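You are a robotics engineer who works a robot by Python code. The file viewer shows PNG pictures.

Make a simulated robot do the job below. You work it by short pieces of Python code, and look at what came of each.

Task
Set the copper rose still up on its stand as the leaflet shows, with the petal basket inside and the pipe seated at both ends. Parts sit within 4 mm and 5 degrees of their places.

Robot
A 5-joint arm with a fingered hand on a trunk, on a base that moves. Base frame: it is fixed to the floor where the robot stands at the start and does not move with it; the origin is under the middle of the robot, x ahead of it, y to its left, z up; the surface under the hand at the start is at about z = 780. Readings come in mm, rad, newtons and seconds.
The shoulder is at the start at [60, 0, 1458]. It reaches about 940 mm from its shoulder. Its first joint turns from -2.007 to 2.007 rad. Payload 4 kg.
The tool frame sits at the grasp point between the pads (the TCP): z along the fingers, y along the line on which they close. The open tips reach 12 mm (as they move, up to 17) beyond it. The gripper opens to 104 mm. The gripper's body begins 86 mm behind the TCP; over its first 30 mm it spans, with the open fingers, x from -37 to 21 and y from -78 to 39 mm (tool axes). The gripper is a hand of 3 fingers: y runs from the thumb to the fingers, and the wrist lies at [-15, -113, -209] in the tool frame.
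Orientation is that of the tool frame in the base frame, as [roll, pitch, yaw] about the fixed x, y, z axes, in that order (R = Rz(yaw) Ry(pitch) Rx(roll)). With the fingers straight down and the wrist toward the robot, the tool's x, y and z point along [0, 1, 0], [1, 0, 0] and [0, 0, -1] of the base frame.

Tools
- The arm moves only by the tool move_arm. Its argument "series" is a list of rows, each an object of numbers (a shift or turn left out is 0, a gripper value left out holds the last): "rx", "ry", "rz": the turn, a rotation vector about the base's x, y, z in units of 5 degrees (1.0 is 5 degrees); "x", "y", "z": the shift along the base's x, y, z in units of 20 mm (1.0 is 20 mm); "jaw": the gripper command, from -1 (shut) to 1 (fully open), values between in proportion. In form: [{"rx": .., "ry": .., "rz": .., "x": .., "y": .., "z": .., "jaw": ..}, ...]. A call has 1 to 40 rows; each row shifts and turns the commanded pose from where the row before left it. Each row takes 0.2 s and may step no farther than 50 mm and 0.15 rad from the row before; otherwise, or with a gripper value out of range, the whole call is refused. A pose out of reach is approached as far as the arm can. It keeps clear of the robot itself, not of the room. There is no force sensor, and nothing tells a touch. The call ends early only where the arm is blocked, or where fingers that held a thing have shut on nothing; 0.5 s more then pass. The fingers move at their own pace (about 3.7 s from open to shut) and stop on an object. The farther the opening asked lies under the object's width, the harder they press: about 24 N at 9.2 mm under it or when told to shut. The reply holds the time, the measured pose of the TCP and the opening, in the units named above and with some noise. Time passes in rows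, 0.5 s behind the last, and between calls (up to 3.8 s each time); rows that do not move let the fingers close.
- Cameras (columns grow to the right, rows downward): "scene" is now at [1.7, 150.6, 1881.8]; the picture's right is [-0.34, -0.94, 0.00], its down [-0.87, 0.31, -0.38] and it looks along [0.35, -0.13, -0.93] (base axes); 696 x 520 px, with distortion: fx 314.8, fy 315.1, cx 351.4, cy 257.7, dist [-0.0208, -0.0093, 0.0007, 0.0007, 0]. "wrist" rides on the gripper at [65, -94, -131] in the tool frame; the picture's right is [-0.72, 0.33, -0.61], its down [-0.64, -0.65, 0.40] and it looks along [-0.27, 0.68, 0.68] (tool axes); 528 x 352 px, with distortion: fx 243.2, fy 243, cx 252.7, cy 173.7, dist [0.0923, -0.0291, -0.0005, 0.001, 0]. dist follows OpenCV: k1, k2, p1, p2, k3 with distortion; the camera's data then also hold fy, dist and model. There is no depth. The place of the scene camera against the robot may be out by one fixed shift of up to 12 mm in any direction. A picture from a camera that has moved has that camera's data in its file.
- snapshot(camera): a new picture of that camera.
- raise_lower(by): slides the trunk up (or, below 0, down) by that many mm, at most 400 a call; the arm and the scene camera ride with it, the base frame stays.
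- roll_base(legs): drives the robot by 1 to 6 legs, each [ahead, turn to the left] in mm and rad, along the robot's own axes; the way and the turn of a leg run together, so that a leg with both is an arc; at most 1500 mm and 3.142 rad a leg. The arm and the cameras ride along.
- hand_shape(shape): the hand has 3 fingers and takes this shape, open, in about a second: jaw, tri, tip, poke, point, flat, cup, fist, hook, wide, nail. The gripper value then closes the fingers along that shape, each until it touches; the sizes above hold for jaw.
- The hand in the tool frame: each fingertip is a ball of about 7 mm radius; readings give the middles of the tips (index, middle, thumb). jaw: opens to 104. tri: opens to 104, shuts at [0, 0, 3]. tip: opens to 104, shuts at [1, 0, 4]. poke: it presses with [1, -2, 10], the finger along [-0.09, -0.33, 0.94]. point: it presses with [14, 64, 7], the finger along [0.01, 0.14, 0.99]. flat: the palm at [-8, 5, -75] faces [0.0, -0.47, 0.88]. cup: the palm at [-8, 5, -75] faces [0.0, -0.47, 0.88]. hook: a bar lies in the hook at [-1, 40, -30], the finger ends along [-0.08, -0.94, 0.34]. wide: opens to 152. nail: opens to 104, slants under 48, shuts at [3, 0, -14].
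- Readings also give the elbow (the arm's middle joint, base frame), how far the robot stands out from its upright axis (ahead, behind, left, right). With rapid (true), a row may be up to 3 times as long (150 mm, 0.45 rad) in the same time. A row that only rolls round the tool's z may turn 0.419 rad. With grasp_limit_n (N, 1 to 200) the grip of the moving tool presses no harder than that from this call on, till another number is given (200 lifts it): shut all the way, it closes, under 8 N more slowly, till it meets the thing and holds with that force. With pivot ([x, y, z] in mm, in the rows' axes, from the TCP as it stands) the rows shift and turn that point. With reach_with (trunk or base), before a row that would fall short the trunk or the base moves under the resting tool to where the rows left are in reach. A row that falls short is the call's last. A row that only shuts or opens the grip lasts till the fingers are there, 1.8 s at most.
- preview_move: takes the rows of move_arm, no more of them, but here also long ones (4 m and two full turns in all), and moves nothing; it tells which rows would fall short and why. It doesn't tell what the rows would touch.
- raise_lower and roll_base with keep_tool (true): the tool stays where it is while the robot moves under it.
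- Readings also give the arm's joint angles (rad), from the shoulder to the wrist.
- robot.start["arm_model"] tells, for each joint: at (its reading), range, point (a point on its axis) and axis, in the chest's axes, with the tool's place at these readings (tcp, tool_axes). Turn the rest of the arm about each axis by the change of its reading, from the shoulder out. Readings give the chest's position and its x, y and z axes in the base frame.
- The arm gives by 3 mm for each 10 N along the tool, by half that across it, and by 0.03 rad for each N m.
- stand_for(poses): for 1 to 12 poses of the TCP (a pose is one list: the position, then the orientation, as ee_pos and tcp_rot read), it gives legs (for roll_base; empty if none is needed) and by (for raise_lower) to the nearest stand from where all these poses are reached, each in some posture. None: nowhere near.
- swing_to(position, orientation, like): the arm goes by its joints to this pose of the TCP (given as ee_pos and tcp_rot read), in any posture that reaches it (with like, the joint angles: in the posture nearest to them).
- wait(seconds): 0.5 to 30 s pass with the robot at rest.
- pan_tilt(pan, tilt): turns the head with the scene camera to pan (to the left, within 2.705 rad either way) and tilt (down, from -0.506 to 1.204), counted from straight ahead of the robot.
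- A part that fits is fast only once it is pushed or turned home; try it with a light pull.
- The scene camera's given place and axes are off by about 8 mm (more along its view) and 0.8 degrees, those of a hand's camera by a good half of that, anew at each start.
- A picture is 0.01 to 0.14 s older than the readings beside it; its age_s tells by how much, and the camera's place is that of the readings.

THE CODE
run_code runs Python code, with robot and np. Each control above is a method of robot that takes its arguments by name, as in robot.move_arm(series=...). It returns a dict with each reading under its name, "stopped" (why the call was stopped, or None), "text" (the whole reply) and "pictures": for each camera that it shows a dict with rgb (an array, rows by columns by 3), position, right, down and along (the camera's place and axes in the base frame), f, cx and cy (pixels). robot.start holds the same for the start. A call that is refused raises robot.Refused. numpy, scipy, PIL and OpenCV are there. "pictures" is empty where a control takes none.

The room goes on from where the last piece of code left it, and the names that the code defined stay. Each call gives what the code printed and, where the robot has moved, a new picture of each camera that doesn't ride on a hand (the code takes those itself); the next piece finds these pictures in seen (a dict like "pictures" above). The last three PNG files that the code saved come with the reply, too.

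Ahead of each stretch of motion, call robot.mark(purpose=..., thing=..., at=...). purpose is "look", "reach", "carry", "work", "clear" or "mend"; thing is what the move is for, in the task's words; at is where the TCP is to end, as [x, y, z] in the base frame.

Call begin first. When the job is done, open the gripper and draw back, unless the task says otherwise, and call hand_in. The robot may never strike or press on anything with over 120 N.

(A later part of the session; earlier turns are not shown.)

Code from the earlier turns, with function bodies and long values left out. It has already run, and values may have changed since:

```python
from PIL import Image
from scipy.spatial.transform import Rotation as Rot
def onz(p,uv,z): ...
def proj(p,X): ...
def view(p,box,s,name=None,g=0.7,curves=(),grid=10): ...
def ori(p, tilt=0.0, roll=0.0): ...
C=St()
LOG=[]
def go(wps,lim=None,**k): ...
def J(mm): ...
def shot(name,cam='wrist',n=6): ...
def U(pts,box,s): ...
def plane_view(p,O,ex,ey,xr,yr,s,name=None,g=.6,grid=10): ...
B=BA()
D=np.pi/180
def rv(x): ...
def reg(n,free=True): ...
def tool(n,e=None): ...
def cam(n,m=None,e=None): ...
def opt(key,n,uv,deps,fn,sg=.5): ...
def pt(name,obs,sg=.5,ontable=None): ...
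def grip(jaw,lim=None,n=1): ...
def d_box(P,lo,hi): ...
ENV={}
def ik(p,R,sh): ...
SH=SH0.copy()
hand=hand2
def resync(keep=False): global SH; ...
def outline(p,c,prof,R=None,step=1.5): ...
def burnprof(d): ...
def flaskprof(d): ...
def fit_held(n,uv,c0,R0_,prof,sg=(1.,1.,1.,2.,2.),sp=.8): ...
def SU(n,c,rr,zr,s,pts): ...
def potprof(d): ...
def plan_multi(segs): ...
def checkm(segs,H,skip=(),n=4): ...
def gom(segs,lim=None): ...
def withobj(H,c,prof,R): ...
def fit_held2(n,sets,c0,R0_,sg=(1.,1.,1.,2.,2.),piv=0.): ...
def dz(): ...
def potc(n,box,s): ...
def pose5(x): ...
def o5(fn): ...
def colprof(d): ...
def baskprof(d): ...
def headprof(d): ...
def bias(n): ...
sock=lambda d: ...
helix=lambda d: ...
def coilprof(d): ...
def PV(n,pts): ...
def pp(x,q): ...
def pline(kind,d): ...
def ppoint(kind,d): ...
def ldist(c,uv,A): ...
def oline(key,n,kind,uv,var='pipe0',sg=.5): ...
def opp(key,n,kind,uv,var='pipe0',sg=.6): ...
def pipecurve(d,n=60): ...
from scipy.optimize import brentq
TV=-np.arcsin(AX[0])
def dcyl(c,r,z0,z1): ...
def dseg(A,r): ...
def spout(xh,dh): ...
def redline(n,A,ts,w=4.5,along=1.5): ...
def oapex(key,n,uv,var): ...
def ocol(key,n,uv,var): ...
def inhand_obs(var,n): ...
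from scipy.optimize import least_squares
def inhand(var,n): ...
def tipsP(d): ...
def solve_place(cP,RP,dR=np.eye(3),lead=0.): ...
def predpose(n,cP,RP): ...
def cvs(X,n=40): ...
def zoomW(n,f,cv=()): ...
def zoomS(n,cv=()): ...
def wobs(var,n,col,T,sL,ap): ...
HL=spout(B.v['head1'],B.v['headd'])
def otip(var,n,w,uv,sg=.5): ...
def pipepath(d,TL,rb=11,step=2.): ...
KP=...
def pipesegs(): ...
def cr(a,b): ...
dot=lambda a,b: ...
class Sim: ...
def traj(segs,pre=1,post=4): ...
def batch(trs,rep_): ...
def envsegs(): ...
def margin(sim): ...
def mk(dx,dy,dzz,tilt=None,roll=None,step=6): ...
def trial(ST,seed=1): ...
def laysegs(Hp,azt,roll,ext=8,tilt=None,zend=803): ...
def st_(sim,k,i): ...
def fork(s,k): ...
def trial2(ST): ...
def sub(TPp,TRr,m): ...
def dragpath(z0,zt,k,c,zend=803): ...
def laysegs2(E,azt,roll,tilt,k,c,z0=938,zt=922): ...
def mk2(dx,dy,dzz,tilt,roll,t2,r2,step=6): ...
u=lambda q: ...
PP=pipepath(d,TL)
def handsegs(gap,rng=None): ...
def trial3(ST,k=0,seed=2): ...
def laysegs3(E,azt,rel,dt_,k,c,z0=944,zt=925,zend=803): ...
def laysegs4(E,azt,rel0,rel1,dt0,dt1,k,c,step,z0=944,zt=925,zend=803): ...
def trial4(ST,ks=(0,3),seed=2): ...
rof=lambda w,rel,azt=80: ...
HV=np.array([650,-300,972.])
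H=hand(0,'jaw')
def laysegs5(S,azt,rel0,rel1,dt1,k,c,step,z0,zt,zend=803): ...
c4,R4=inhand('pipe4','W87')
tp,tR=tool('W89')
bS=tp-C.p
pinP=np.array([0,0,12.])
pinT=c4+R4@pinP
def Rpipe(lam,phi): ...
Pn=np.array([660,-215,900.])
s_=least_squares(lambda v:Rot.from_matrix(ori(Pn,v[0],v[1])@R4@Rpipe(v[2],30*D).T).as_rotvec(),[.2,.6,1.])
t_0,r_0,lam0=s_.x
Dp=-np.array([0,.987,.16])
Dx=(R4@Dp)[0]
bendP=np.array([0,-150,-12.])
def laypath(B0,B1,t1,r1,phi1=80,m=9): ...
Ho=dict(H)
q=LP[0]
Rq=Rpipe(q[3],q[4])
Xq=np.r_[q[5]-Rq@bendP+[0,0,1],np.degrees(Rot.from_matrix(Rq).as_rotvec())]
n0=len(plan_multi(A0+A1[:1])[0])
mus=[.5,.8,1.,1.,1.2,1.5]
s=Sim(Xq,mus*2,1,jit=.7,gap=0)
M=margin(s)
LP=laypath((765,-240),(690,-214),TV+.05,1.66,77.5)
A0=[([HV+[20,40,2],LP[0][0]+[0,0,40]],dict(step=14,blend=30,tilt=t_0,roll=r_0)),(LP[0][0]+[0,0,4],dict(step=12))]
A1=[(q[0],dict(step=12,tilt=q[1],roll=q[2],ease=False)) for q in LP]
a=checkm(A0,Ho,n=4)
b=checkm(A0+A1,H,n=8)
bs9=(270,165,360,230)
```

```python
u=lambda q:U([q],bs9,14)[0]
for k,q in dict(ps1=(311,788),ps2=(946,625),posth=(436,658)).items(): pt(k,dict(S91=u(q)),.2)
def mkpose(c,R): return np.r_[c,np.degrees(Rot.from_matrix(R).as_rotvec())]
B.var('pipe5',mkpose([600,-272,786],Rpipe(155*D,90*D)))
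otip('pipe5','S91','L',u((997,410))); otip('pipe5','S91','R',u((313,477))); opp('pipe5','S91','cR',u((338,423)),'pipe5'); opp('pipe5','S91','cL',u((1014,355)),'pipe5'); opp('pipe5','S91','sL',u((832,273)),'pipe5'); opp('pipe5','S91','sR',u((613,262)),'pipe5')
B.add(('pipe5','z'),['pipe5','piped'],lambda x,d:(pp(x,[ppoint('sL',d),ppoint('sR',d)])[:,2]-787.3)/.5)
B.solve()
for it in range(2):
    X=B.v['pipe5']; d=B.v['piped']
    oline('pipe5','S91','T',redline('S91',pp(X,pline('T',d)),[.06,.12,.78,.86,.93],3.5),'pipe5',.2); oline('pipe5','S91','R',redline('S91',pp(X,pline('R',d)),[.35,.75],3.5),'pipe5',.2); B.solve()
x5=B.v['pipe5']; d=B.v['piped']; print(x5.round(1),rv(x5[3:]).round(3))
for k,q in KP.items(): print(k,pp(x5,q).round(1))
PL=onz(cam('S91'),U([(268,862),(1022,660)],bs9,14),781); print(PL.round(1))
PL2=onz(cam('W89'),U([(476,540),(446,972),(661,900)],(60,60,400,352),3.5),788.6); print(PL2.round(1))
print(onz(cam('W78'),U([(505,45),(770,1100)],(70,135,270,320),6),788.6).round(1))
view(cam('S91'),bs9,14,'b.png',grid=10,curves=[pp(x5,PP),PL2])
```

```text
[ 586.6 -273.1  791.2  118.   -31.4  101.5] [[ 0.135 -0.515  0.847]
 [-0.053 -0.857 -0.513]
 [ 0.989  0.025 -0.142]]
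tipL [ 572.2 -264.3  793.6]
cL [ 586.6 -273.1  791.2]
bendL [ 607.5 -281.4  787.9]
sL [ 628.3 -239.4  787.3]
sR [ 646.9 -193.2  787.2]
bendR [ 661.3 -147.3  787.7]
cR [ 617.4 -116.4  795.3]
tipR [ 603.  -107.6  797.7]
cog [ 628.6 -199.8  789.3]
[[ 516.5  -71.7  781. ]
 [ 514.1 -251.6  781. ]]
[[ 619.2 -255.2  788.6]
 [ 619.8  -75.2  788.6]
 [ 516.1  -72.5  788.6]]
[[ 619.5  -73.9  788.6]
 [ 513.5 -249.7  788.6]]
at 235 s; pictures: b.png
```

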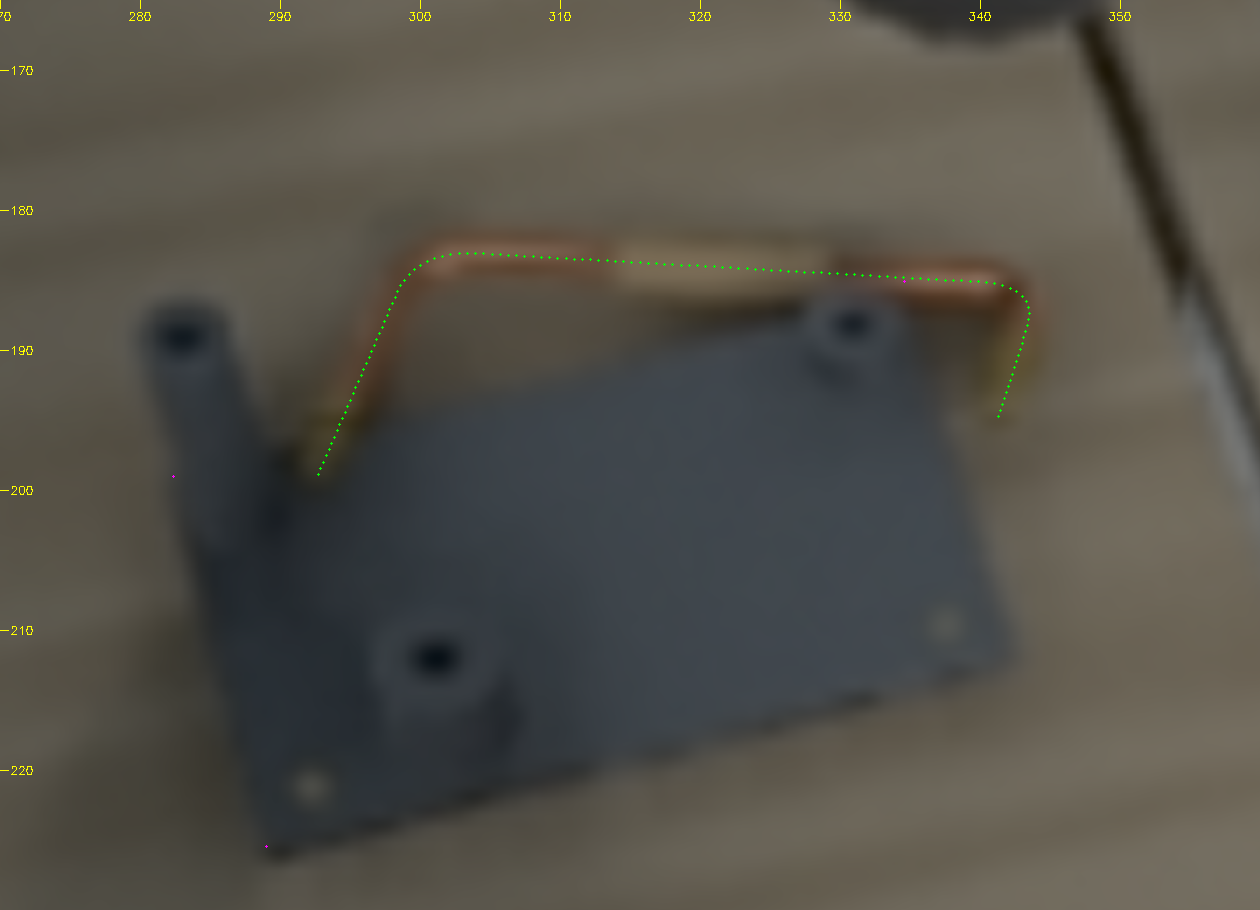

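```python
SH_old=SH.copy()
def fitori(p,ydir,t0,r0):
    s_=least_squares(lambda v:ori(p,v[0],v[1])[:,1]-ydir,[t0,r0]); return s_.x
def joints(p,t,ro,shz=1242.):
    q=ik(p,ori(p,t,ro),np.r_[SH,shz]); return None if q is None else np.round([q[0],q[1],2.4958-t-q[0]-q[1]],2)
azv=lambda a,e=0:np.array([np.cos(a*D)*np.cos(e*D),np.sin(a*D)*np.cos(e*D),np.sin(e*D)])
gP=np.array([0,-81,d[2]-6*d[3]]); tP=np.array([0,1,d[3]])/np.hypot(1,d[3]); nP=np.array([0,-tP[2],tP[1]])
try:
  for ys in (100,120,140,160):
    SH[:]=[63,ys]; print('SH',SH)
    g=pp(x5,gP); t,ro=fitori(g,azv(-22),0,0); R=ori(g,t,ro); tt=R.T@rv(x5[3:])@tP; print(' pick1',g.round(),round(t,2),round(ro,2),tt.round(2),joints(g,t,ro))
    g2=np.array([425,-175,787.]); s_=least_squares(lambda v:[(ori(g2,*v)@tt)[2],ori(g2,*v)[2,1]],[-1.29,2.9]); R2_=ori(g2,*s_.x); a2=np.degrees(np.arctan2(-R2_[1,1],-R2_[0,1])); print(' down',s_.x.round(3),round(a2,1),joints(g2,*s_.x))
    t,ro=fitori(g2,azv(a2),0,0); print(' pick2',round(t,2),round(ro,2),(ori(g2,t,ro).T@azv(a2+90)).round(3),joints(g2,t,ro))
    Rf=rv([0,0,-1.05]); g3=HL+[0,0,2]+Rf@gP; t,ro=fitori(g3,-Rf@nP,-1.57,0); print(' place',g3.round(),round(t,2),round(ro,2),(ori(g3,t,ro).T@Rf@tP).round(3),joints(g3,t,ro),joints(g3+[0,0,45],t,ro))
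finally: SH[:]=SH_old
```

```text
SH [ 63. 100.]
 pick1 [ 640. -210.  787.] 0.01 -0.16 [-1.   -0.    0.09] [ 1.32  1.32 -0.15]
 down [-1.297  2.989] -29.0 [1.38 1.18 1.24]
 pick2 0.01 -0.2 [ 0.993 -0.    -0.121] [ 1.13  2.06 -0.71]
 place [ 419.  119. 1045.] -1.55 -0.2 [ 0.986 -0.    -0.169] [0.98 1.44 1.63] [0.89 1.47 1.7 ]
SH [ 63. 120.]
 pick1 [ 640. -210.  787.] 0.01 -0.19 [-0.99 -0.    0.11] [ 1.34  1.27 -0.12]
 down [-1.3    2.958] -29.8 [1.41 1.1  1.28]
 pick2 0.01 -0.22 [ 0.991 -0.    -0.136] [ 1.13  2.03 -0.68]
 place [ 419.  119. 1045.] -1.56 -0.2 [ 0.994 -0.    -0.113] [0.98 1.44 1.64] [0.89 1.46 1.7 ]
SH [ 63. 140.]
 pick1 [ 640. -210.  787.] 0.01 -0.22 [-0.99 -0.    0.13] [ 1.36  1.22 -0.09]
 down [-1.303  2.928] -30.4 [1.44 1.02 1.34]
 pick2 0.02 -0.25 [ 0.989 -0.    -0.151] [ 1.14  1.99 -0.65]
 place [ 419.  119. 1045.] -1.57 -0.2 [ 0.998 -0.    -0.056] [0.99 1.43 1.65] [0.9  1.45 1.71]
SH [ 63. 160.]
 pick1 [ 640. -210.  787.] 0.01 -0.25 [-0.99 -0.    0.15] [ 1.38  1.16 -0.06]
 down [-1.306  2.899] -31.0 [1.49 0.92 1.4 ]
 pick2 0.02 -0.27 [ 0.986 -0.    -0.165] [ 1.14  1.95 -0.62]
 place [ 419.  119. 1045.] -1.58 -0.2 [ 1.    -0.     0.001] [1.   1.41 1.66] [0.91 1.44 1.73]
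at 235 s; pictures: none, as the robot has not moved
```

```python
print('side table',onz(cam('S91'),np.array([[545,228.],[640,400],[685,260]]),780).round())
pz=np.r_[SH+470*azv(-11)[:2],1000]
sg=[([C.p+[-25,-5,50],pz],dict(step=34,blend=40,tilt=0.,roll=-.18,jaw=J(26)))]
robot.mark(purpose='mend',thing='pipe',at=[640,-210,789])
if checkm(sg,hand(26,'jaw'),n=3)>20:
    gom(sg); C.jaw=J(26)
    r=robot.roll_base(legs=[[0,-1.608],[-385,0],[0,1.23]]); print(r['text']); C.last=r; resync(True); print(SH)
    shot('W92',n=4); reg('W92',False); shot('S92','scene',8); reg('S92')
    LM=['ps1','ps2','posth','sA','sB','sC','sD','socktop']
    view(cam('W92'),(0,0,528,352),2.5,'a.png',grid=20,curves=[pp(x5,PP[::2]),[B.v[k] for k in LM]])
    print({k:proj(cam('S92'),B.v[k]).round() for k in LM})
```

```text
side table [[  257.  -856.   780.]
 [ -275.  -827.   780.]
 [   15. -1239.   780.]]
joints [ 0.48  1.81 -0.6 ] [ 1.02  2.27 -0.26] rows 10
    (112.3, 'middle', 'table', [692.0, -211.0, 907.0])
    (115.0, 'thumb', 'table', [692.0, -211.0, 907.0])
    (115.9, 'thumb', 'postR', [692.0, -211.0, 907.0])
t 237.4 stop None cmd [ 524.5 -340.  1000. ] ee-cmd [ 1.9 -0.7 -1.4] fk-cmd [ 1.7  1.  -1.8] gap 24.0 dR [-0.01 -0.13 -0.04] q [0.237, 0.489, 0.0, 2.274, 0.0, -0.269, -0.18] chest [4.4, -251.7, 1242.1]
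t: 245.6
ee_pos: [-29.7, -781.3, 997.3]
tcp_rot: [-3.135, 0.108, 0.036]
finger_gap: 24.0
shape: jaw
fingertips: [[5.8, 19.8, 4.0], [-11.1, 20.3, 4.1], [-0.8, -21.5, 3.4]]
joint angles: [0.239, 0.49, 0.0, 2.274, 0.0, -0.271, -0.182]
elbow: [-6.5, -505.9, 1525.7]
trunk travel left (down, up): [-756.0, 234.0]
robot x, y, heading: [1.8, -250.6, -1.444]
stands out: [578.0, 286.0, 326.0, 326.0]
chest position: [4.3, -251.7, 1242.1]
chest axes: [[0.1313, -0.9913, 0.0], [0.9913, 0.1313, 0.0], [0.0001, 0.0, 1.0]]
head pan, tilt: [-0.346, 1.185]
stopped in leg 1: the robot was blocked (the scanner: something stands in the base's way); the commanded pose is now the measured one
t 245.6 stop stopped in leg 1: the robot was blocked (the scanner: something stands in the base's way); the commanded pose is now the measured one cmd [ -29.7 -780.6  997.6] ee-cmd [ 0.  -0.7 -0.3] fk-cmd [-0.   0.7  0.3] gap 24.0 dR [-0.07  0.   -0.06] q [0.239, 0.49, 0.0, 2.274, 0.0, -0.271, -0.182] chest [4.3, -251.7, 1242.1]
[  12.178 -311.178]
{'ps1': array([205., 490.]), 'ps2': array([203., 421.]), 'posth': array([196., 477.]), 'sA': array([247., 667.]), 'sB': array([295., 658.]), 'sC': array([278., 521.]), 'sD': array([233., 530.]), 'socktop': array([230., 596.])}
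at 246 s; pictures: scene, a.png
```

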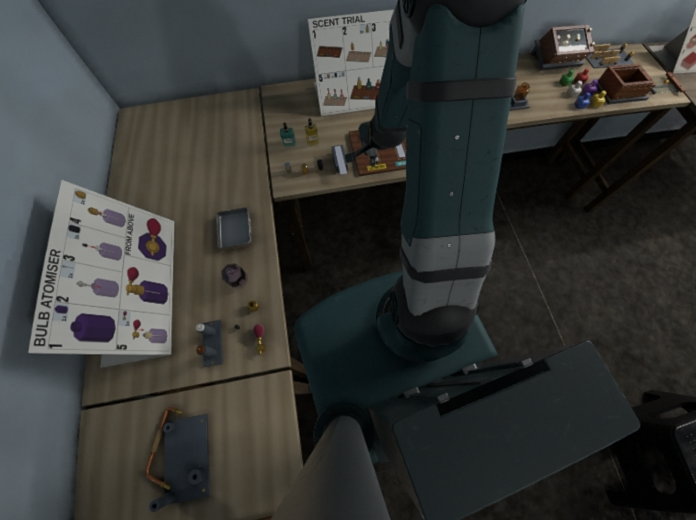

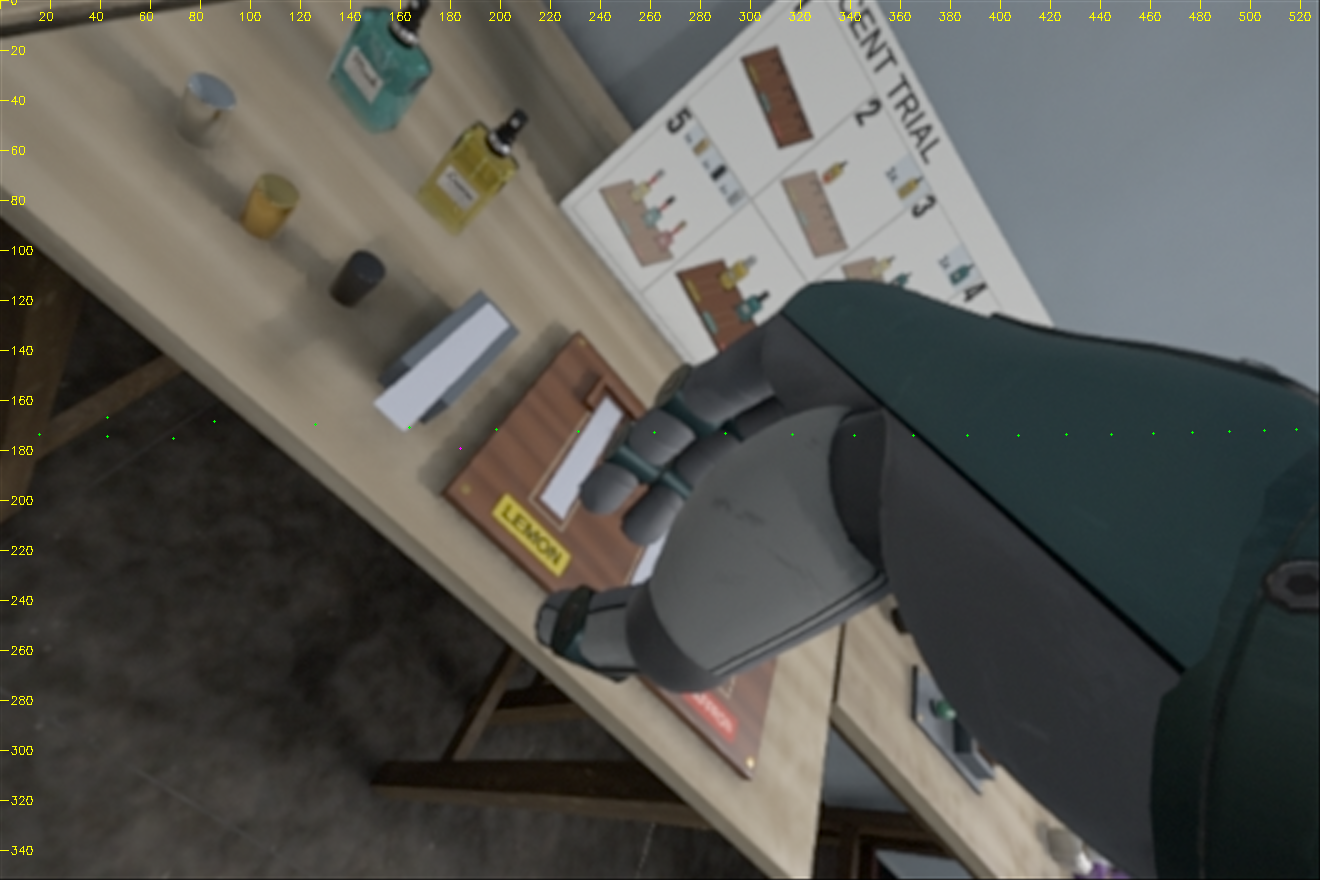

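```python
ims=[plane_view(cam(n),(0,0,0),(0,-1,0),(-1,0,0),(-800,800),(-800,900),.45,None,.45,100) for n in ['S0','S78','S92']]
Image.fromarray(np.hstack(ims)).save('a.png')
ims=[plane_view(cam(n),(0,0,z_),(0,-1,0),(-1,0,0),(-400,800),(-700,500),.6,None,.45,100) for n,z_ in [('W86',0),('W86',250),('W89',0)]]
Image.fromarray(np.hstack(ims)).save('b.png')
print([(l[2]['t'],l[2].get('robot x, y, heading'),l[2].get('stands out'),l[2]['stopped']) for l in LOG if l[2]['t']<75][:40])
```

```text
[(2.7, [-3.8, -0.9, -0.002], [488.0, 286.0, 326.0, 326.0], None), (5.2, [-3.8, -0.9, -0.002], [654.0, 286.0, 326.0, 326.0], None), (8.7, [-3.8, -0.9, -0.002], [748.0, 286.0, 326.0, 326.0], None), (10.1, [-3.8, -0.9, -0.002], [746.0, 286.0, 326.0, 326.0], None), (10.9, [-3.8, -0.9, -0.002], [746.0, 286.0, 326.0, 326.0], None), (12.2, [-3.8, -0.9, -0.002], [744.0, 286.0, 326.0, 326.0], None), (13.4, [-3.8, -0.9, -0.002], [741.0, 286.0, 326.0, 326.0], 'stopped in row 4: the held thing left the tool; the commanded pose is now the measured one'), (14.3, [-3.8, -0.9, -0.002], [774.0, 286.0, 326.0, 326.0], None), (16.2, [-3.8, -0.9, -0.002], [761.0, 286.0, 326.0, 326.0], None), (18.0, [-3.8, -0.9, -0.002], [756.0, 286.0, 326.0, 326.0], None), (19.4, [-3.8, -0.9, -0.002], [757.0, 286.0, 326.0, 326.0], None), (23.8, [-3.8, -0.9, -0.002], [488.0, 286.0, 326.0, 326.0], None), (32.8, [3.0, -249.6, 0.03], [488.0, 286.0, 326.0, 326.0], None), (35.8, [3.0, -249.6, 0.03], [360.0, 286.0, 476.0, 326.0], None), (39.1, [3.0, -249.6, 0.03], [360.0, 286.0, 476.0, 326.0], None), (40.2, [3.0, -249.6, 0.03], [361.0, 286.0, 475.0, 326.0], None), (41.4, [3.0, -249.6, 0.03], [362.0, 286.0, 483.0, 326.0], None), (43.7, [3.0, -249.6, 0.03], [365.0, 286.0, 466.0, 326.0], None), (45.2, [3.0, -249.6, 0.03], [361.0, 286.0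, 461.0, 326.0], None), (46.4, [3.0, -249.6, 0.03], [362.0, 286.0, 461.0, 326.0], None), (49.4, [3.0, -249.6, 0.03], [449.0, 286.0, 497.0, 326.0], None), (50.2, [3.0, -249.6, 0.03], [448.0, 286.0, 496.0, 326.0], None), (51.3, [3.0, -249.6, 0.03], [450.0, 286.0, 501.0, 326.0], None), (52.9, [3.0, -249.6, 0.03], [380.0, 286.0, 478.0, 326.0], None), (55.4, [3.0, -249.6, 0.03], [368.0, 286.0, 658.0, 326.0], None), (56.9, [3.0, -249.6, 0.03], [423.0, 286.0, 686.0, 326.0], None), (58.8, [3.0, -249.6, 0.03], [418.0, 286.0, 679.0, 326.0], None), (63.2, [3.0, -249.6, 0.03], [370.0, 286.0, 349.0, 326.0], None), (65.3, [3.0, -249.6, 0.03], [441.0, 286.0, 352.0, 326.0], None), (66.2, [3.0, -249.6, 0.03], [441.0, 286.0, 353.0, 326.0], None), (67.2, [3.0, -249.6, 0.03], [441.0, 286.0, 361.0, 326.0], None), (71.9, [3.0, -249.6, 0.03], [464.0, 286.0, 326.0, 326.0], None), (73.5, [3.0, -249.6, 0.03], [470.0, 286.0, 326.0, 326.0], None), (74.0, [3.0, -249.6, 0.03], [469.0, 286.0, 326.0, 326.0], None)]
at 246 s; pictures: none, as the robot has not moved
```

```python
ims=[plane_view(cam(n),(0,0,0),(0,-1,0),(-1,0,0),(-800,800),(-800,900),.45,None,.45,100) for n in ['S0','S78','S92']]
Image.fromarray(np.hstack(ims[:2])).save('a.png'); Image.fromarray(ims[2]).save('c.png')
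ims=[plane_view(cam(n),(0,0,z_),(0,-1,0),(-1,0,0),(-400,800),(-700,500),.6,None,.45,100) for n,z_ in [('W86',250),('W89',0)]]
Image.fromarray(np.hstack(ims)).save('b.png')
```

```text
at 246 s; pictures: a.png, c.png, b.png
```

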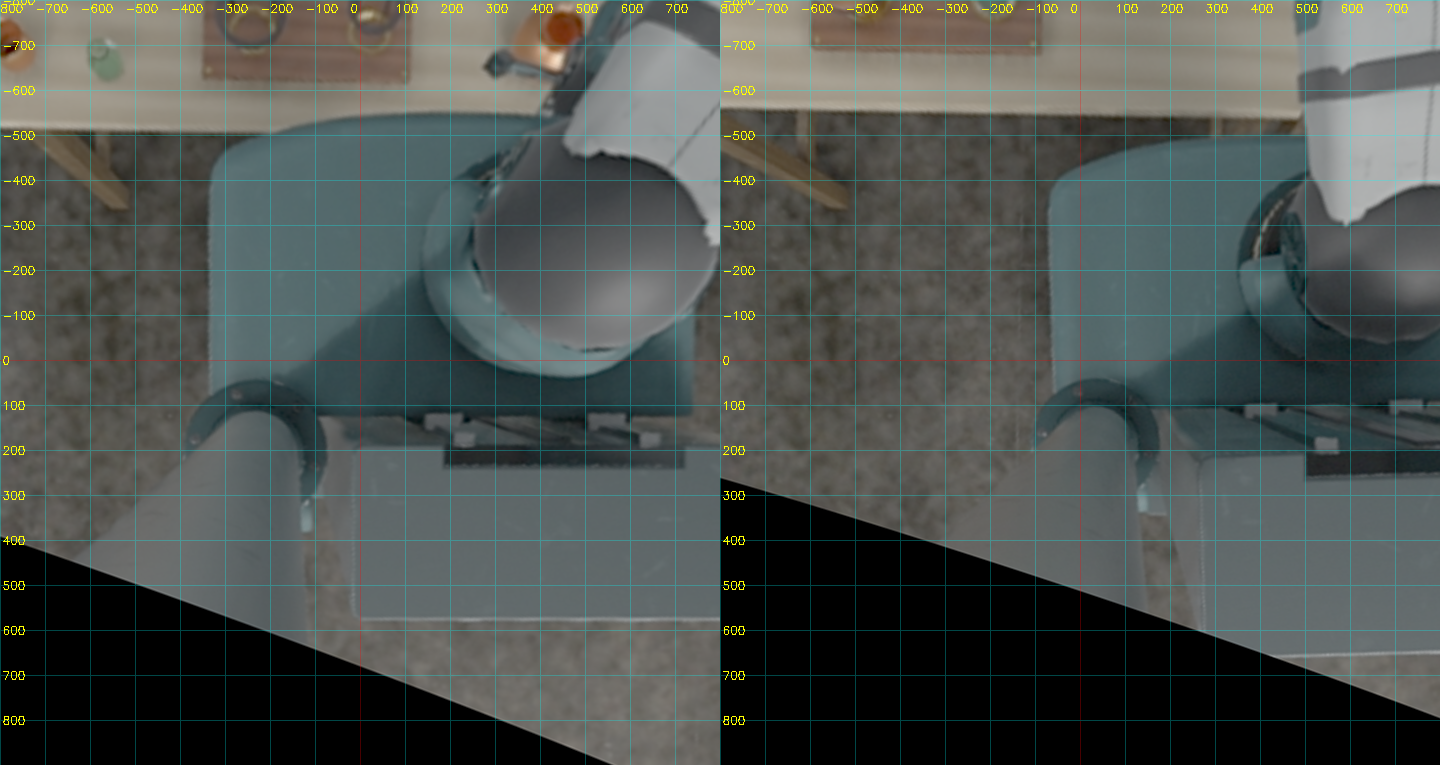

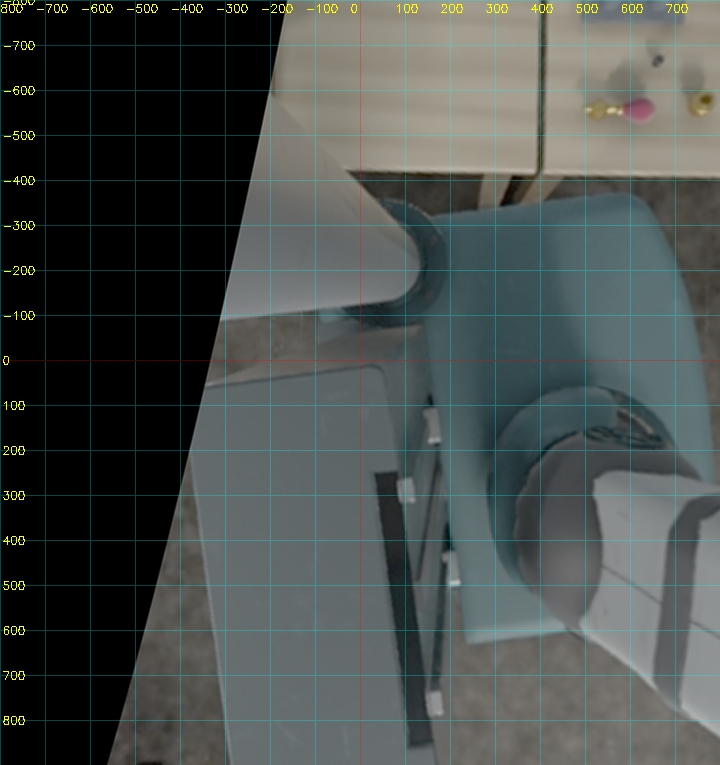

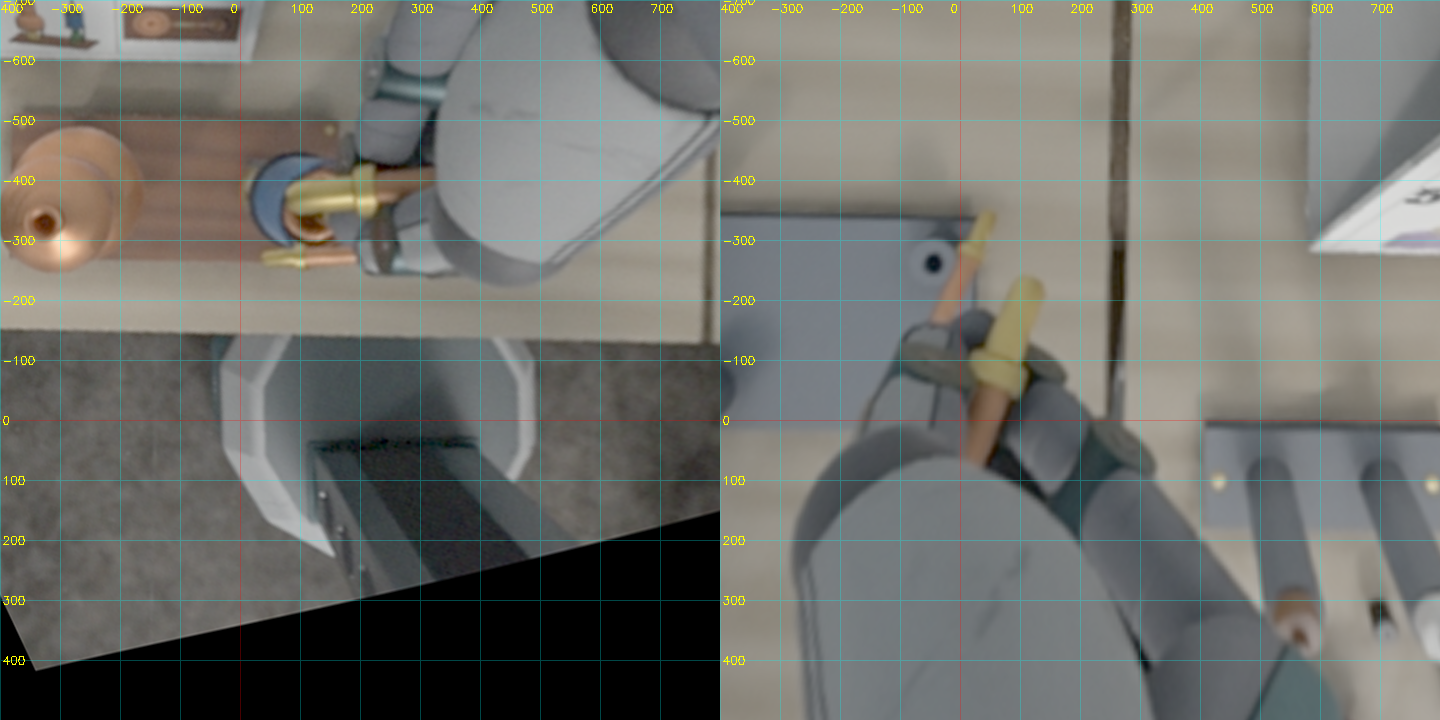

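```python
r=robot.roll_base(legs=[[-388,-.25],[0,1.34]]); print(r['stopped'],r['robot x, y, heading']); C.last=r; resync(True); print(SH)
shot('W93',n=4); reg('W93',False); shot('S93','scene',8); reg('S93')
view(cam('W93'),(0,0,528,352),2.5,'a.png',grid=20,curves=[pp(x5,PP[::2]),[B.v[k] for k in LM]])
print({k:proj(cam('S93'),B.v[k]).round() for k in LM})
```

```text
None [3.7, 131.6, -0.336]
t 251.3 stop None cmd [ 455.6 -136.5  998. ] ee-cmd [ 0.6  0.2 -0.3] fk-cmd [-0.6 -0.2  0.3] gap 24.0 dR [-0.16 -0.07  0.04] q [0.241, 0.49, 0.0, 2.276, 0.0, -0.272, -0.182] chest [0.5, 132.9, 1242.9]
[ 57.116 113.028]
{'ps1': array([342., 195.]), 'ps2': array([377., 172.]), 'posth': array([349., 183.]), 'sA': array([264., 266.]), 'sB': array([283., 292.]), 'sC': array([352., 244.]), 'sD': array([332., 221.]), 'socktop': array([326., 208.])}
at 251 s; pictures: scene, a.png
```

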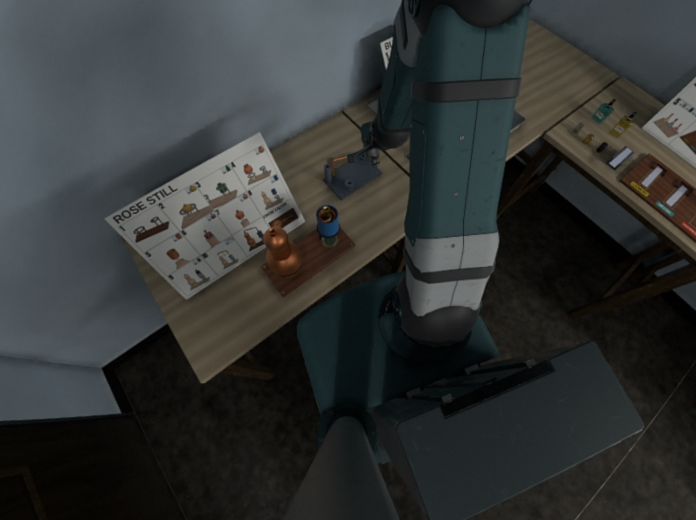

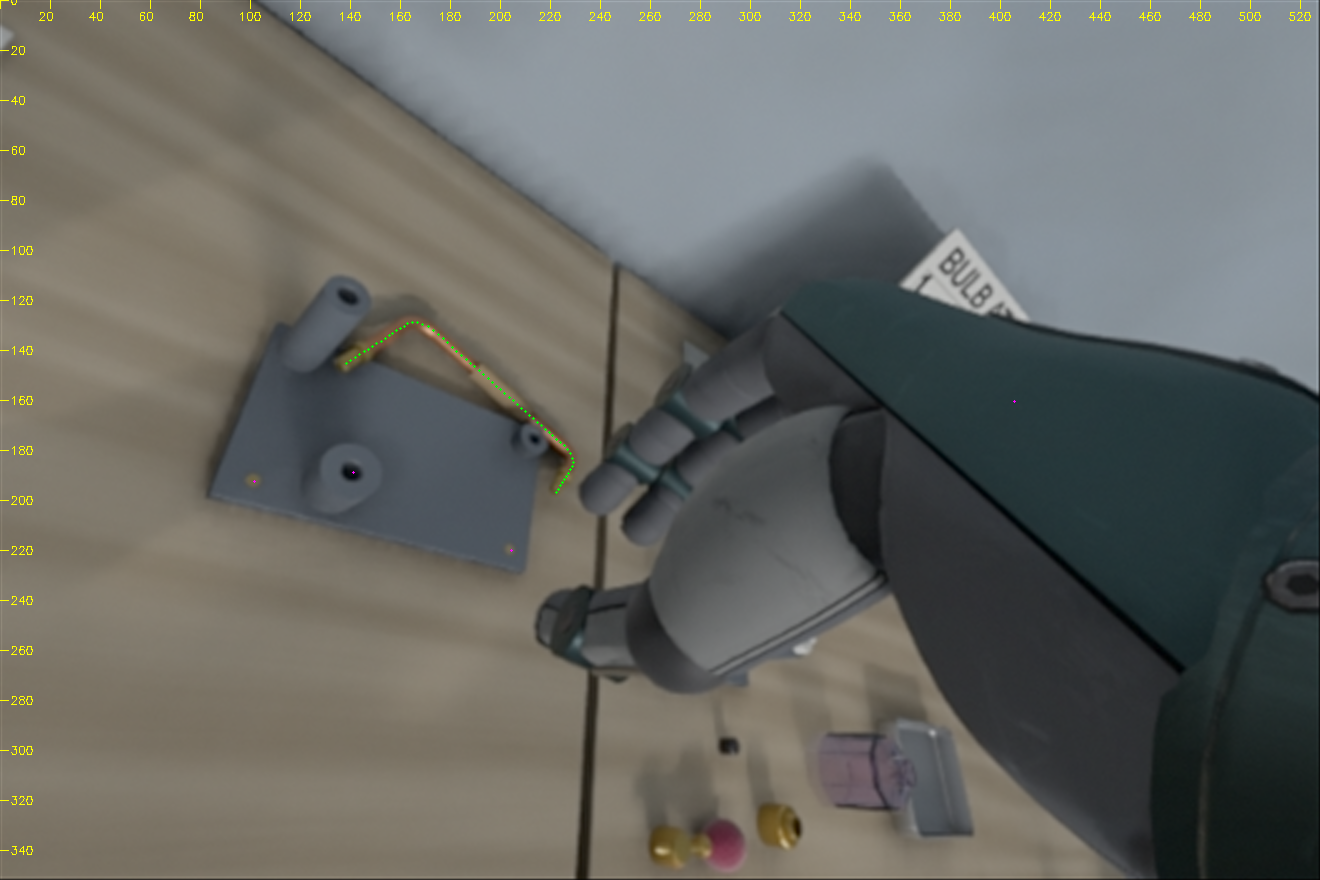

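```python
bf=(0,0,528,352)
for k,q in dict(ps1=(253,480),ps2=(509,549),posth=(351,471)).items(): pt(k,dict(W93=U([q],bf,2.5)[0]),.4)
ENV['plate']=lambda P:d_box((P[:,:3]-[619.7,-74.5,780.6])@rv([0,0,-1.05]),(-103.5,-178,0),(0,0,8))
ENV['postC']=dcyl((534.4,-120.9),18.5,780,817.5)
gP=np.array([0,-85.5,d[2]-10.5*d[3]]); g=pp(x5,gP); t1,r1=fitori(g,azv(-22),0,0)
T1=np.r_[(g+azv(-22)*4.5)[:2],791.6]; print(T1,t1,r1)
sg=[([T1+[-30,10,110],T1+[0,0,28]],dict(step=32,blend=50,tilt=t1,roll=r1))]
a=checkm(sg,hand(24,'jaw'),n=3); checkm(sg+[(T1,dict())],hand(24,'jaw'),skip=('table',),n=4)
robot.mark(purpose='mend',thing='pipe',at=T1.tolist())
if a>10:
    gom(sg); shot('W94'); reg('W94'); shot('S94','scene',6); reg('S94')
    bw9=(60,130,340,352); view(cam('W94'),bw9,4.5,'a.png',grid=20,curves=[pp(x5,PP[::3]),[B.v[k] for k in LM]])
    bs10=(250,130,400,300); view(cam('S93'),bs10,7,'b.png',grid=20,curves=[[B.v[k] for k in LM]+[HL]])
```

```text
[ 645.49454515 -207.94881414  791.6       ] 0.006423735015056688 -0.162985752427439
joints [ 0.5   1.31 -0.27] [ 1.27  2.26 -0.09] rows 11
    (22.1, 'thumb', 'plate', [645.0, -208.0, 820.0])
    (28.0, 'index', 'table', [645.0, -208.0, 820.0])
    (29.1, 'thumb', 'table', [645.0, -208.0, 820.0])
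joints [ 0.5   1.25 -0.27] [ 1.34  2.26 -0.09] rows 13
    (0.3, 'thumb', 'plate', [645.0, -208.0, 792.0])
    (25.0, 'thumb', 'postR', [645.0, -208.0, 792.0])
    (35.2, 'middle', 'plate', [645.0, -208.0, 792.0])
    (37.9, 'thenar', 'plate', [645.0, -208.0, 792.0])
t 254.0 stop None cmd [ 645.5 -207.9  819.6] ee-cmd [0.7 0.6 0. ] fk-cmd [-0.2  1.3 -0.8] gap 24.0 dR [ 0.1  -0.   -0.16] q [0.173, 1.269, 0.0, 1.307, 0.0, -0.084, -0.161] chest [0.5, 133.0, 1242.9]
at 254 s; pictures: scene, a.png, b.png
```

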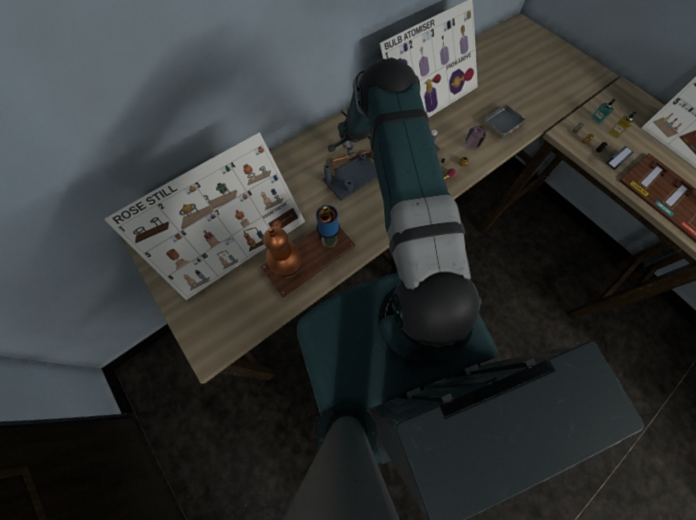

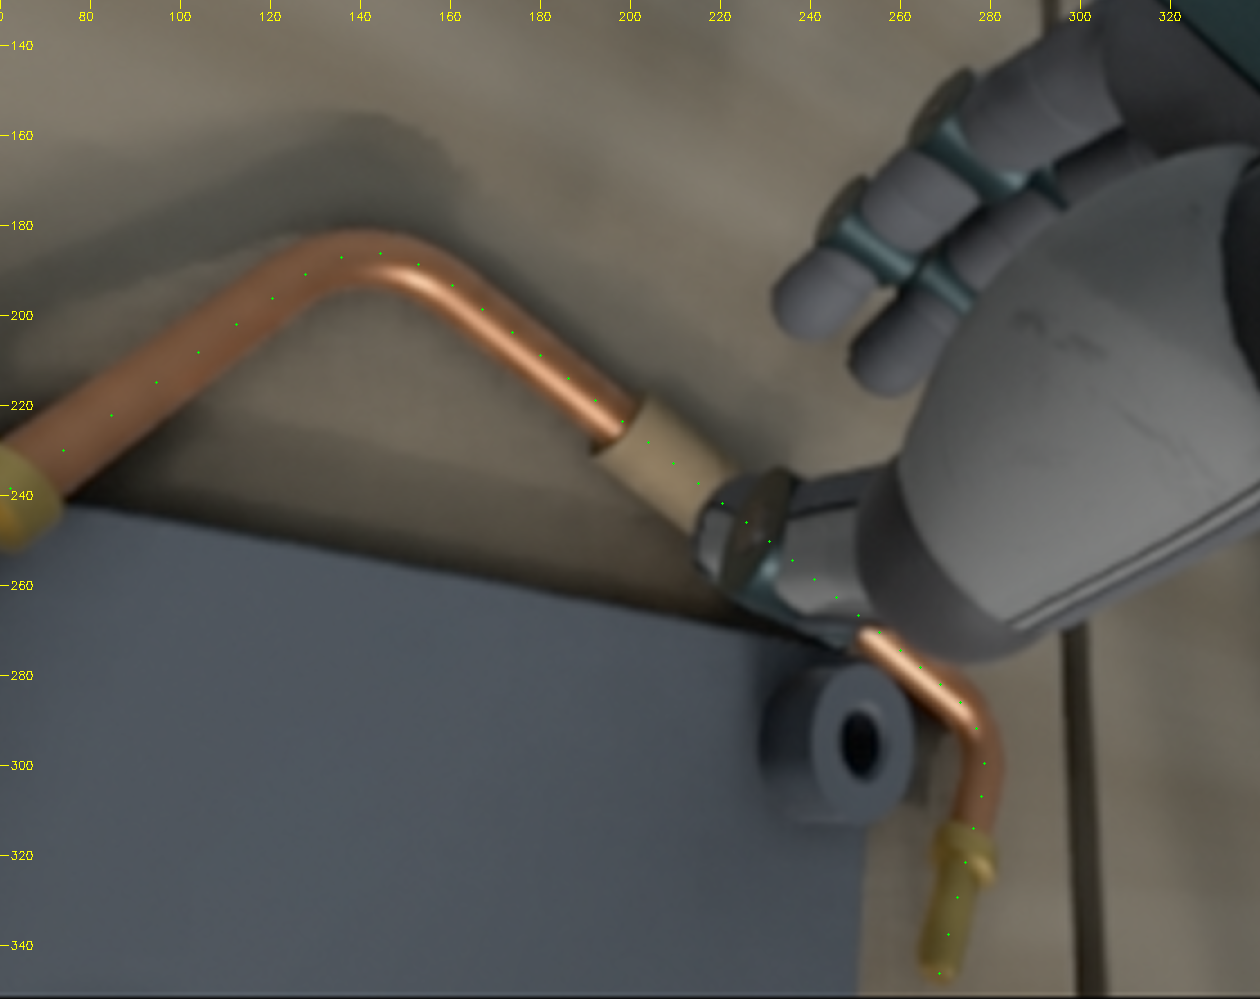

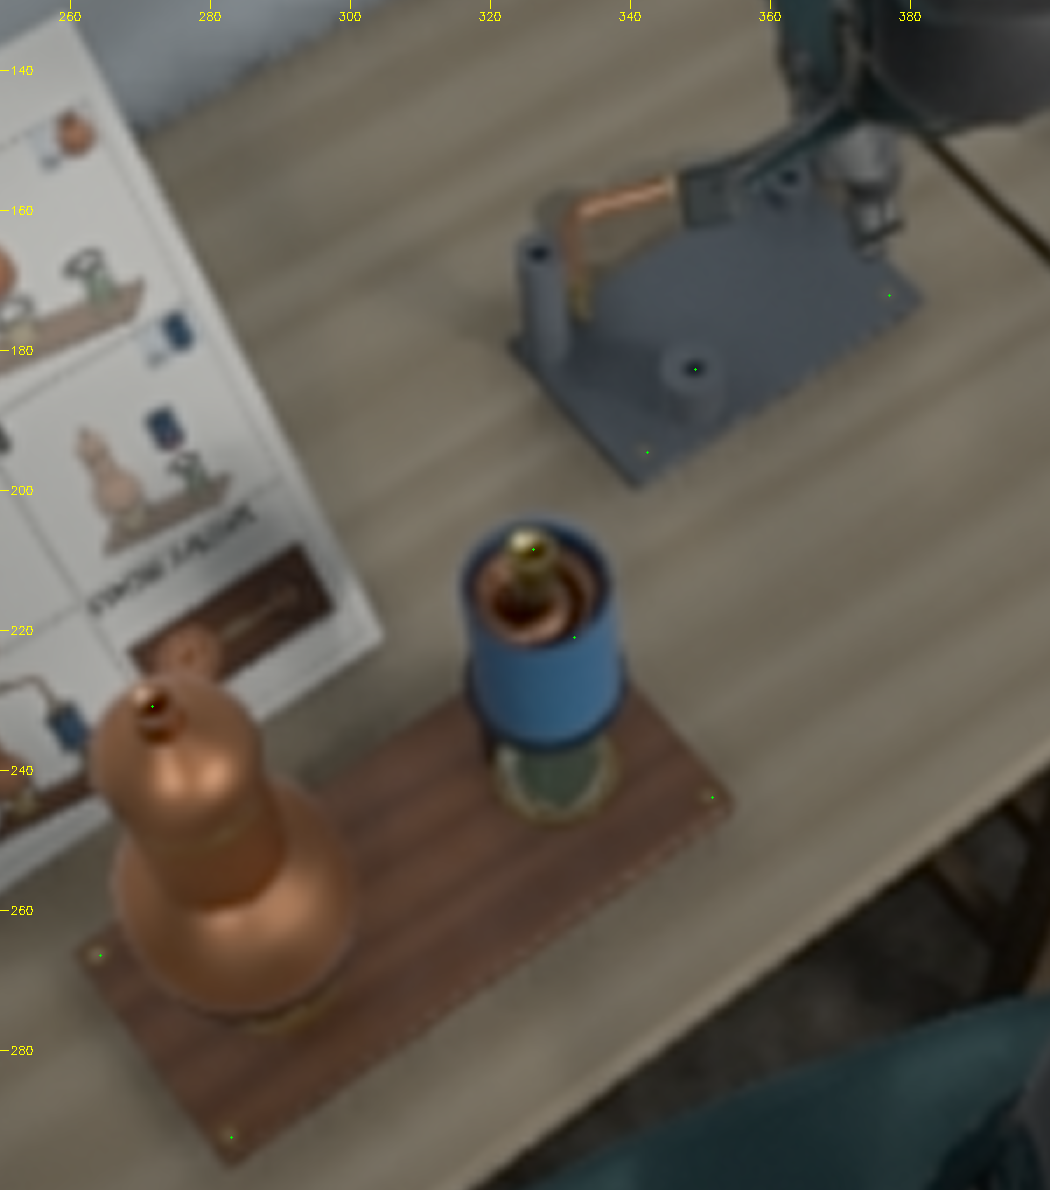

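```python
u=lambda q:U([q],bw9,4.5)[0]
oline('pipe5','W94','T',U([(480,312),(590,400),(895,650),(945,692)],bw9,4.5),'pipe5',.4); oline('pipe5','W94','R',U([(110,413),(240,321)],bw9,4.5),'pipe5',.5)
opp('pipe5','W94','sR',u((620,427)),'pipe5'); opp('pipe5','W94','cL',u((964,856)),'pipe5'); otip('pipe5','W94','L',u((939,972)))
u=lambda q:U([q],bs10,7)[0]
for n_ in ('S93','S94'):
    for k,q in dict(sA=(97,955),sB=(229,1136),sC=(709,796),posth=(694,368),ps1=(645,451),socktop=(531,548)).items(): pt(k,{n_:u(q)},.3)
    opt('spout',n_,u((150,704)),['head1','headd'],spout,.3)
B.solve(); x5=B.v['pipe5']; d=B.v['piped']; TL=B.v['tl'][0]; print(d.round(2),TL,bias('W93').round(1),bias('W94').round(1))
E=onz(cam('W94'),U([(200,523),(500,585),(740,633)],bw9,4.5),788.6); print(E.round(1))
A=pp(x5,pline('T',d)); print('sleeve r',ldist(cam('W94'),U([(690,435),(640,493)],bw9,4.5),A)/243*np.linalg.norm(np.cross(A[0]-cam('W94')['position'],(A[1]-A[0])/np.linalg.norm(A[1]-A[0]))))
g=pp(x5,gP); print(g,np.degrees(np.arctan2(*(A[1]-A[0])[1::-1])),pp(x5,ppoint('sR',d)),rv(x5[3:])[2])
```

```text
[149.98  55.25  13.74   0.16  24.56] 17.50957284512681 [ 1.2 -0.5 -0.7] [0.5 0.5 0.2]
[[ 619.6 -137.2  788.6]
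 [ 618.2 -177.2  788.6]
 [ 617.5 -221.   788.6]]
sleeve r [ 5.41700713 -6.10536285]
[ 641.57921949 -206.16203669  787.18822596] 68.20814634976695 [ 646.4164594  -192.66843135  787.31383139] [ 0.9874352   0.0219089  -0.15649831]
at 254 s; pictures: none, as the robot has not moved
```

```python
T1=np.r_[(g+azv(-22)*5.3)[:2],791.9]-[0.5,0.5,0.1]
go(T1,step=7); print(dz())
grip(-1,7); print(dz())
shot('W95'); reg('W95',False)
bw9=(40,110,360,352); view(cam('W95'),bw9,4,'a.png',grid=20,curves=[pp(x5,PP[::3]),[B.v[k] for k in LM]])
```

```text
t 255.2 stop None cmd [ 646.  -208.6  791.8] ee-cmd [1.5 0.3 0.9] fk-cmd [-0.3  0.1  1.3] gap 24.0 dR [ 0.1  -0.   -0.07] q [0.175, 1.34, 0.0, 1.246, 0.0, -0.096, -0.162] chest [0.4, 133.0, 1243.0]
1.2897836419479063
t 256.5 stop None cmd [ 646.  -208.6  791.8] ee-cmd [ 0.8 -0.1  1.1] fk-cmd [-0.2  0.2  1.5] gap 9.4 dR [ 0.07 -0.07 -0.06] q [0.175, 1.339, 0.0, 1.248, 0.0, -0.099, -0.161] chest [0.4, 133.0, 1242.9]
[[6.4, 10.8, 2.8], [-10.8, 12.3, 3.9], [0.0, -13.1, 3.3]]
1.5421673509396214
at 257 s; pictures: scene, a.png
```

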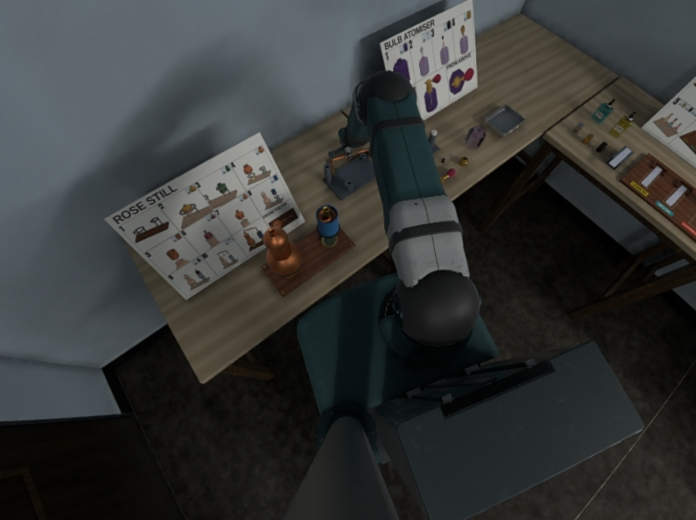

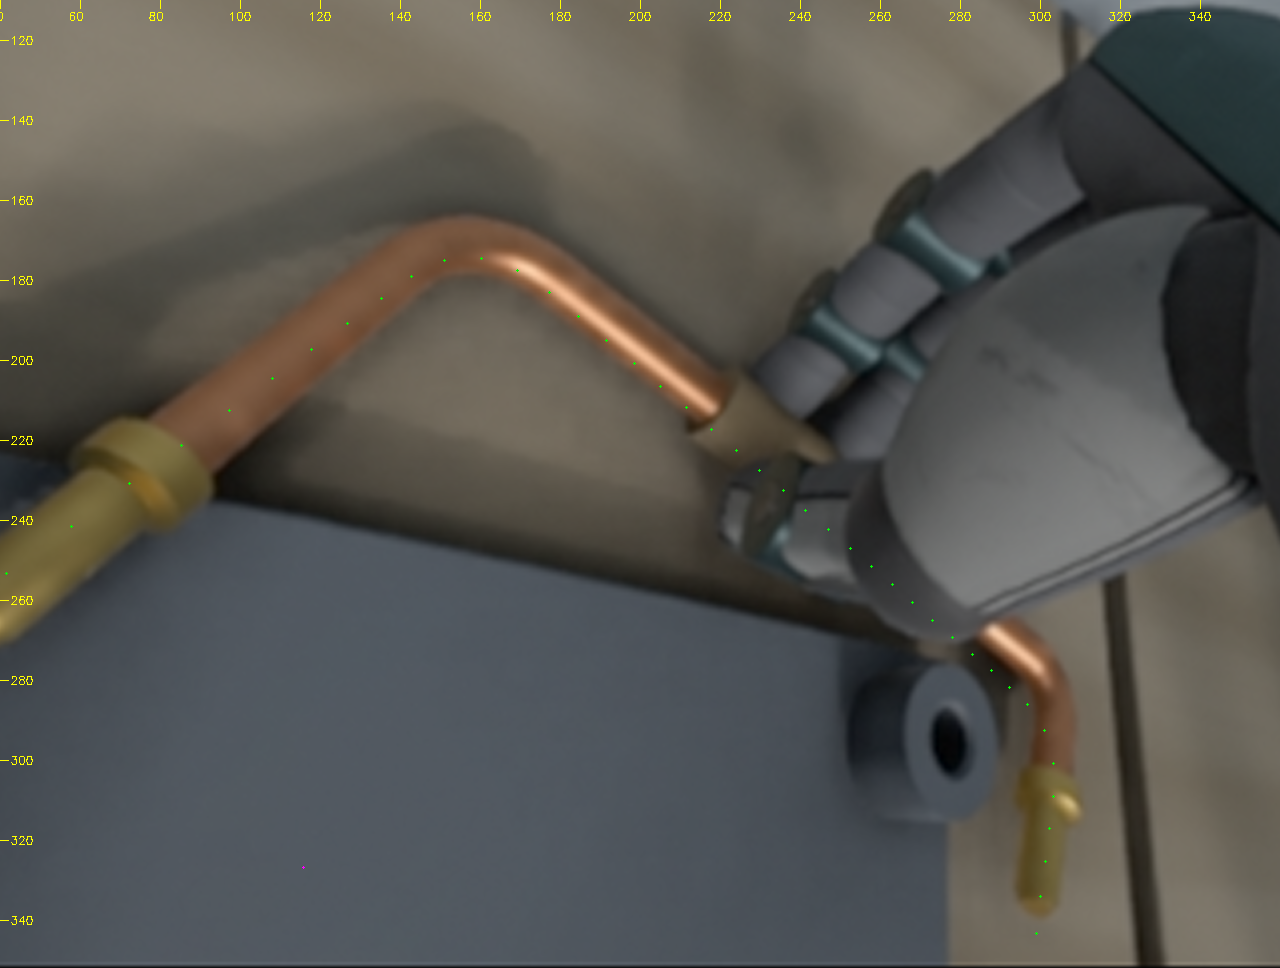

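```python
robot.mark(purpose='mend',thing='pipe',at=[425,-175,793])
go(T1+[0,0,32],step=8); print(C.last['fingertips'])
shot('W96'); reg('W96'); shot('S96','scene',6); reg('S96'); B.v['S96']=B.v['S94'].copy()
bw9=(20,110,360,352); view(cam('W96'),bw9,4,'a.png',grid=20)
```

```text
t 258.0 stop None cmd [ 646.  -208.6  823.8] ee-cmd [0.  1.7 0.2] fk-cmd [-0.2  0.2  0.4] gap 9.9 dR [-0.03 -0.02 -0.01] q [0.175, 1.257, 0.0, 1.314, 0.0, -0.082, -0.161] chest [0.6, 132.9, 1242.9]
[[6.4, 10.8, 2.8], [-10.8, 12.3, 3.9], [0.0, -13.1, 3.3]]
at 258 s; pictures: scene, a.png
```

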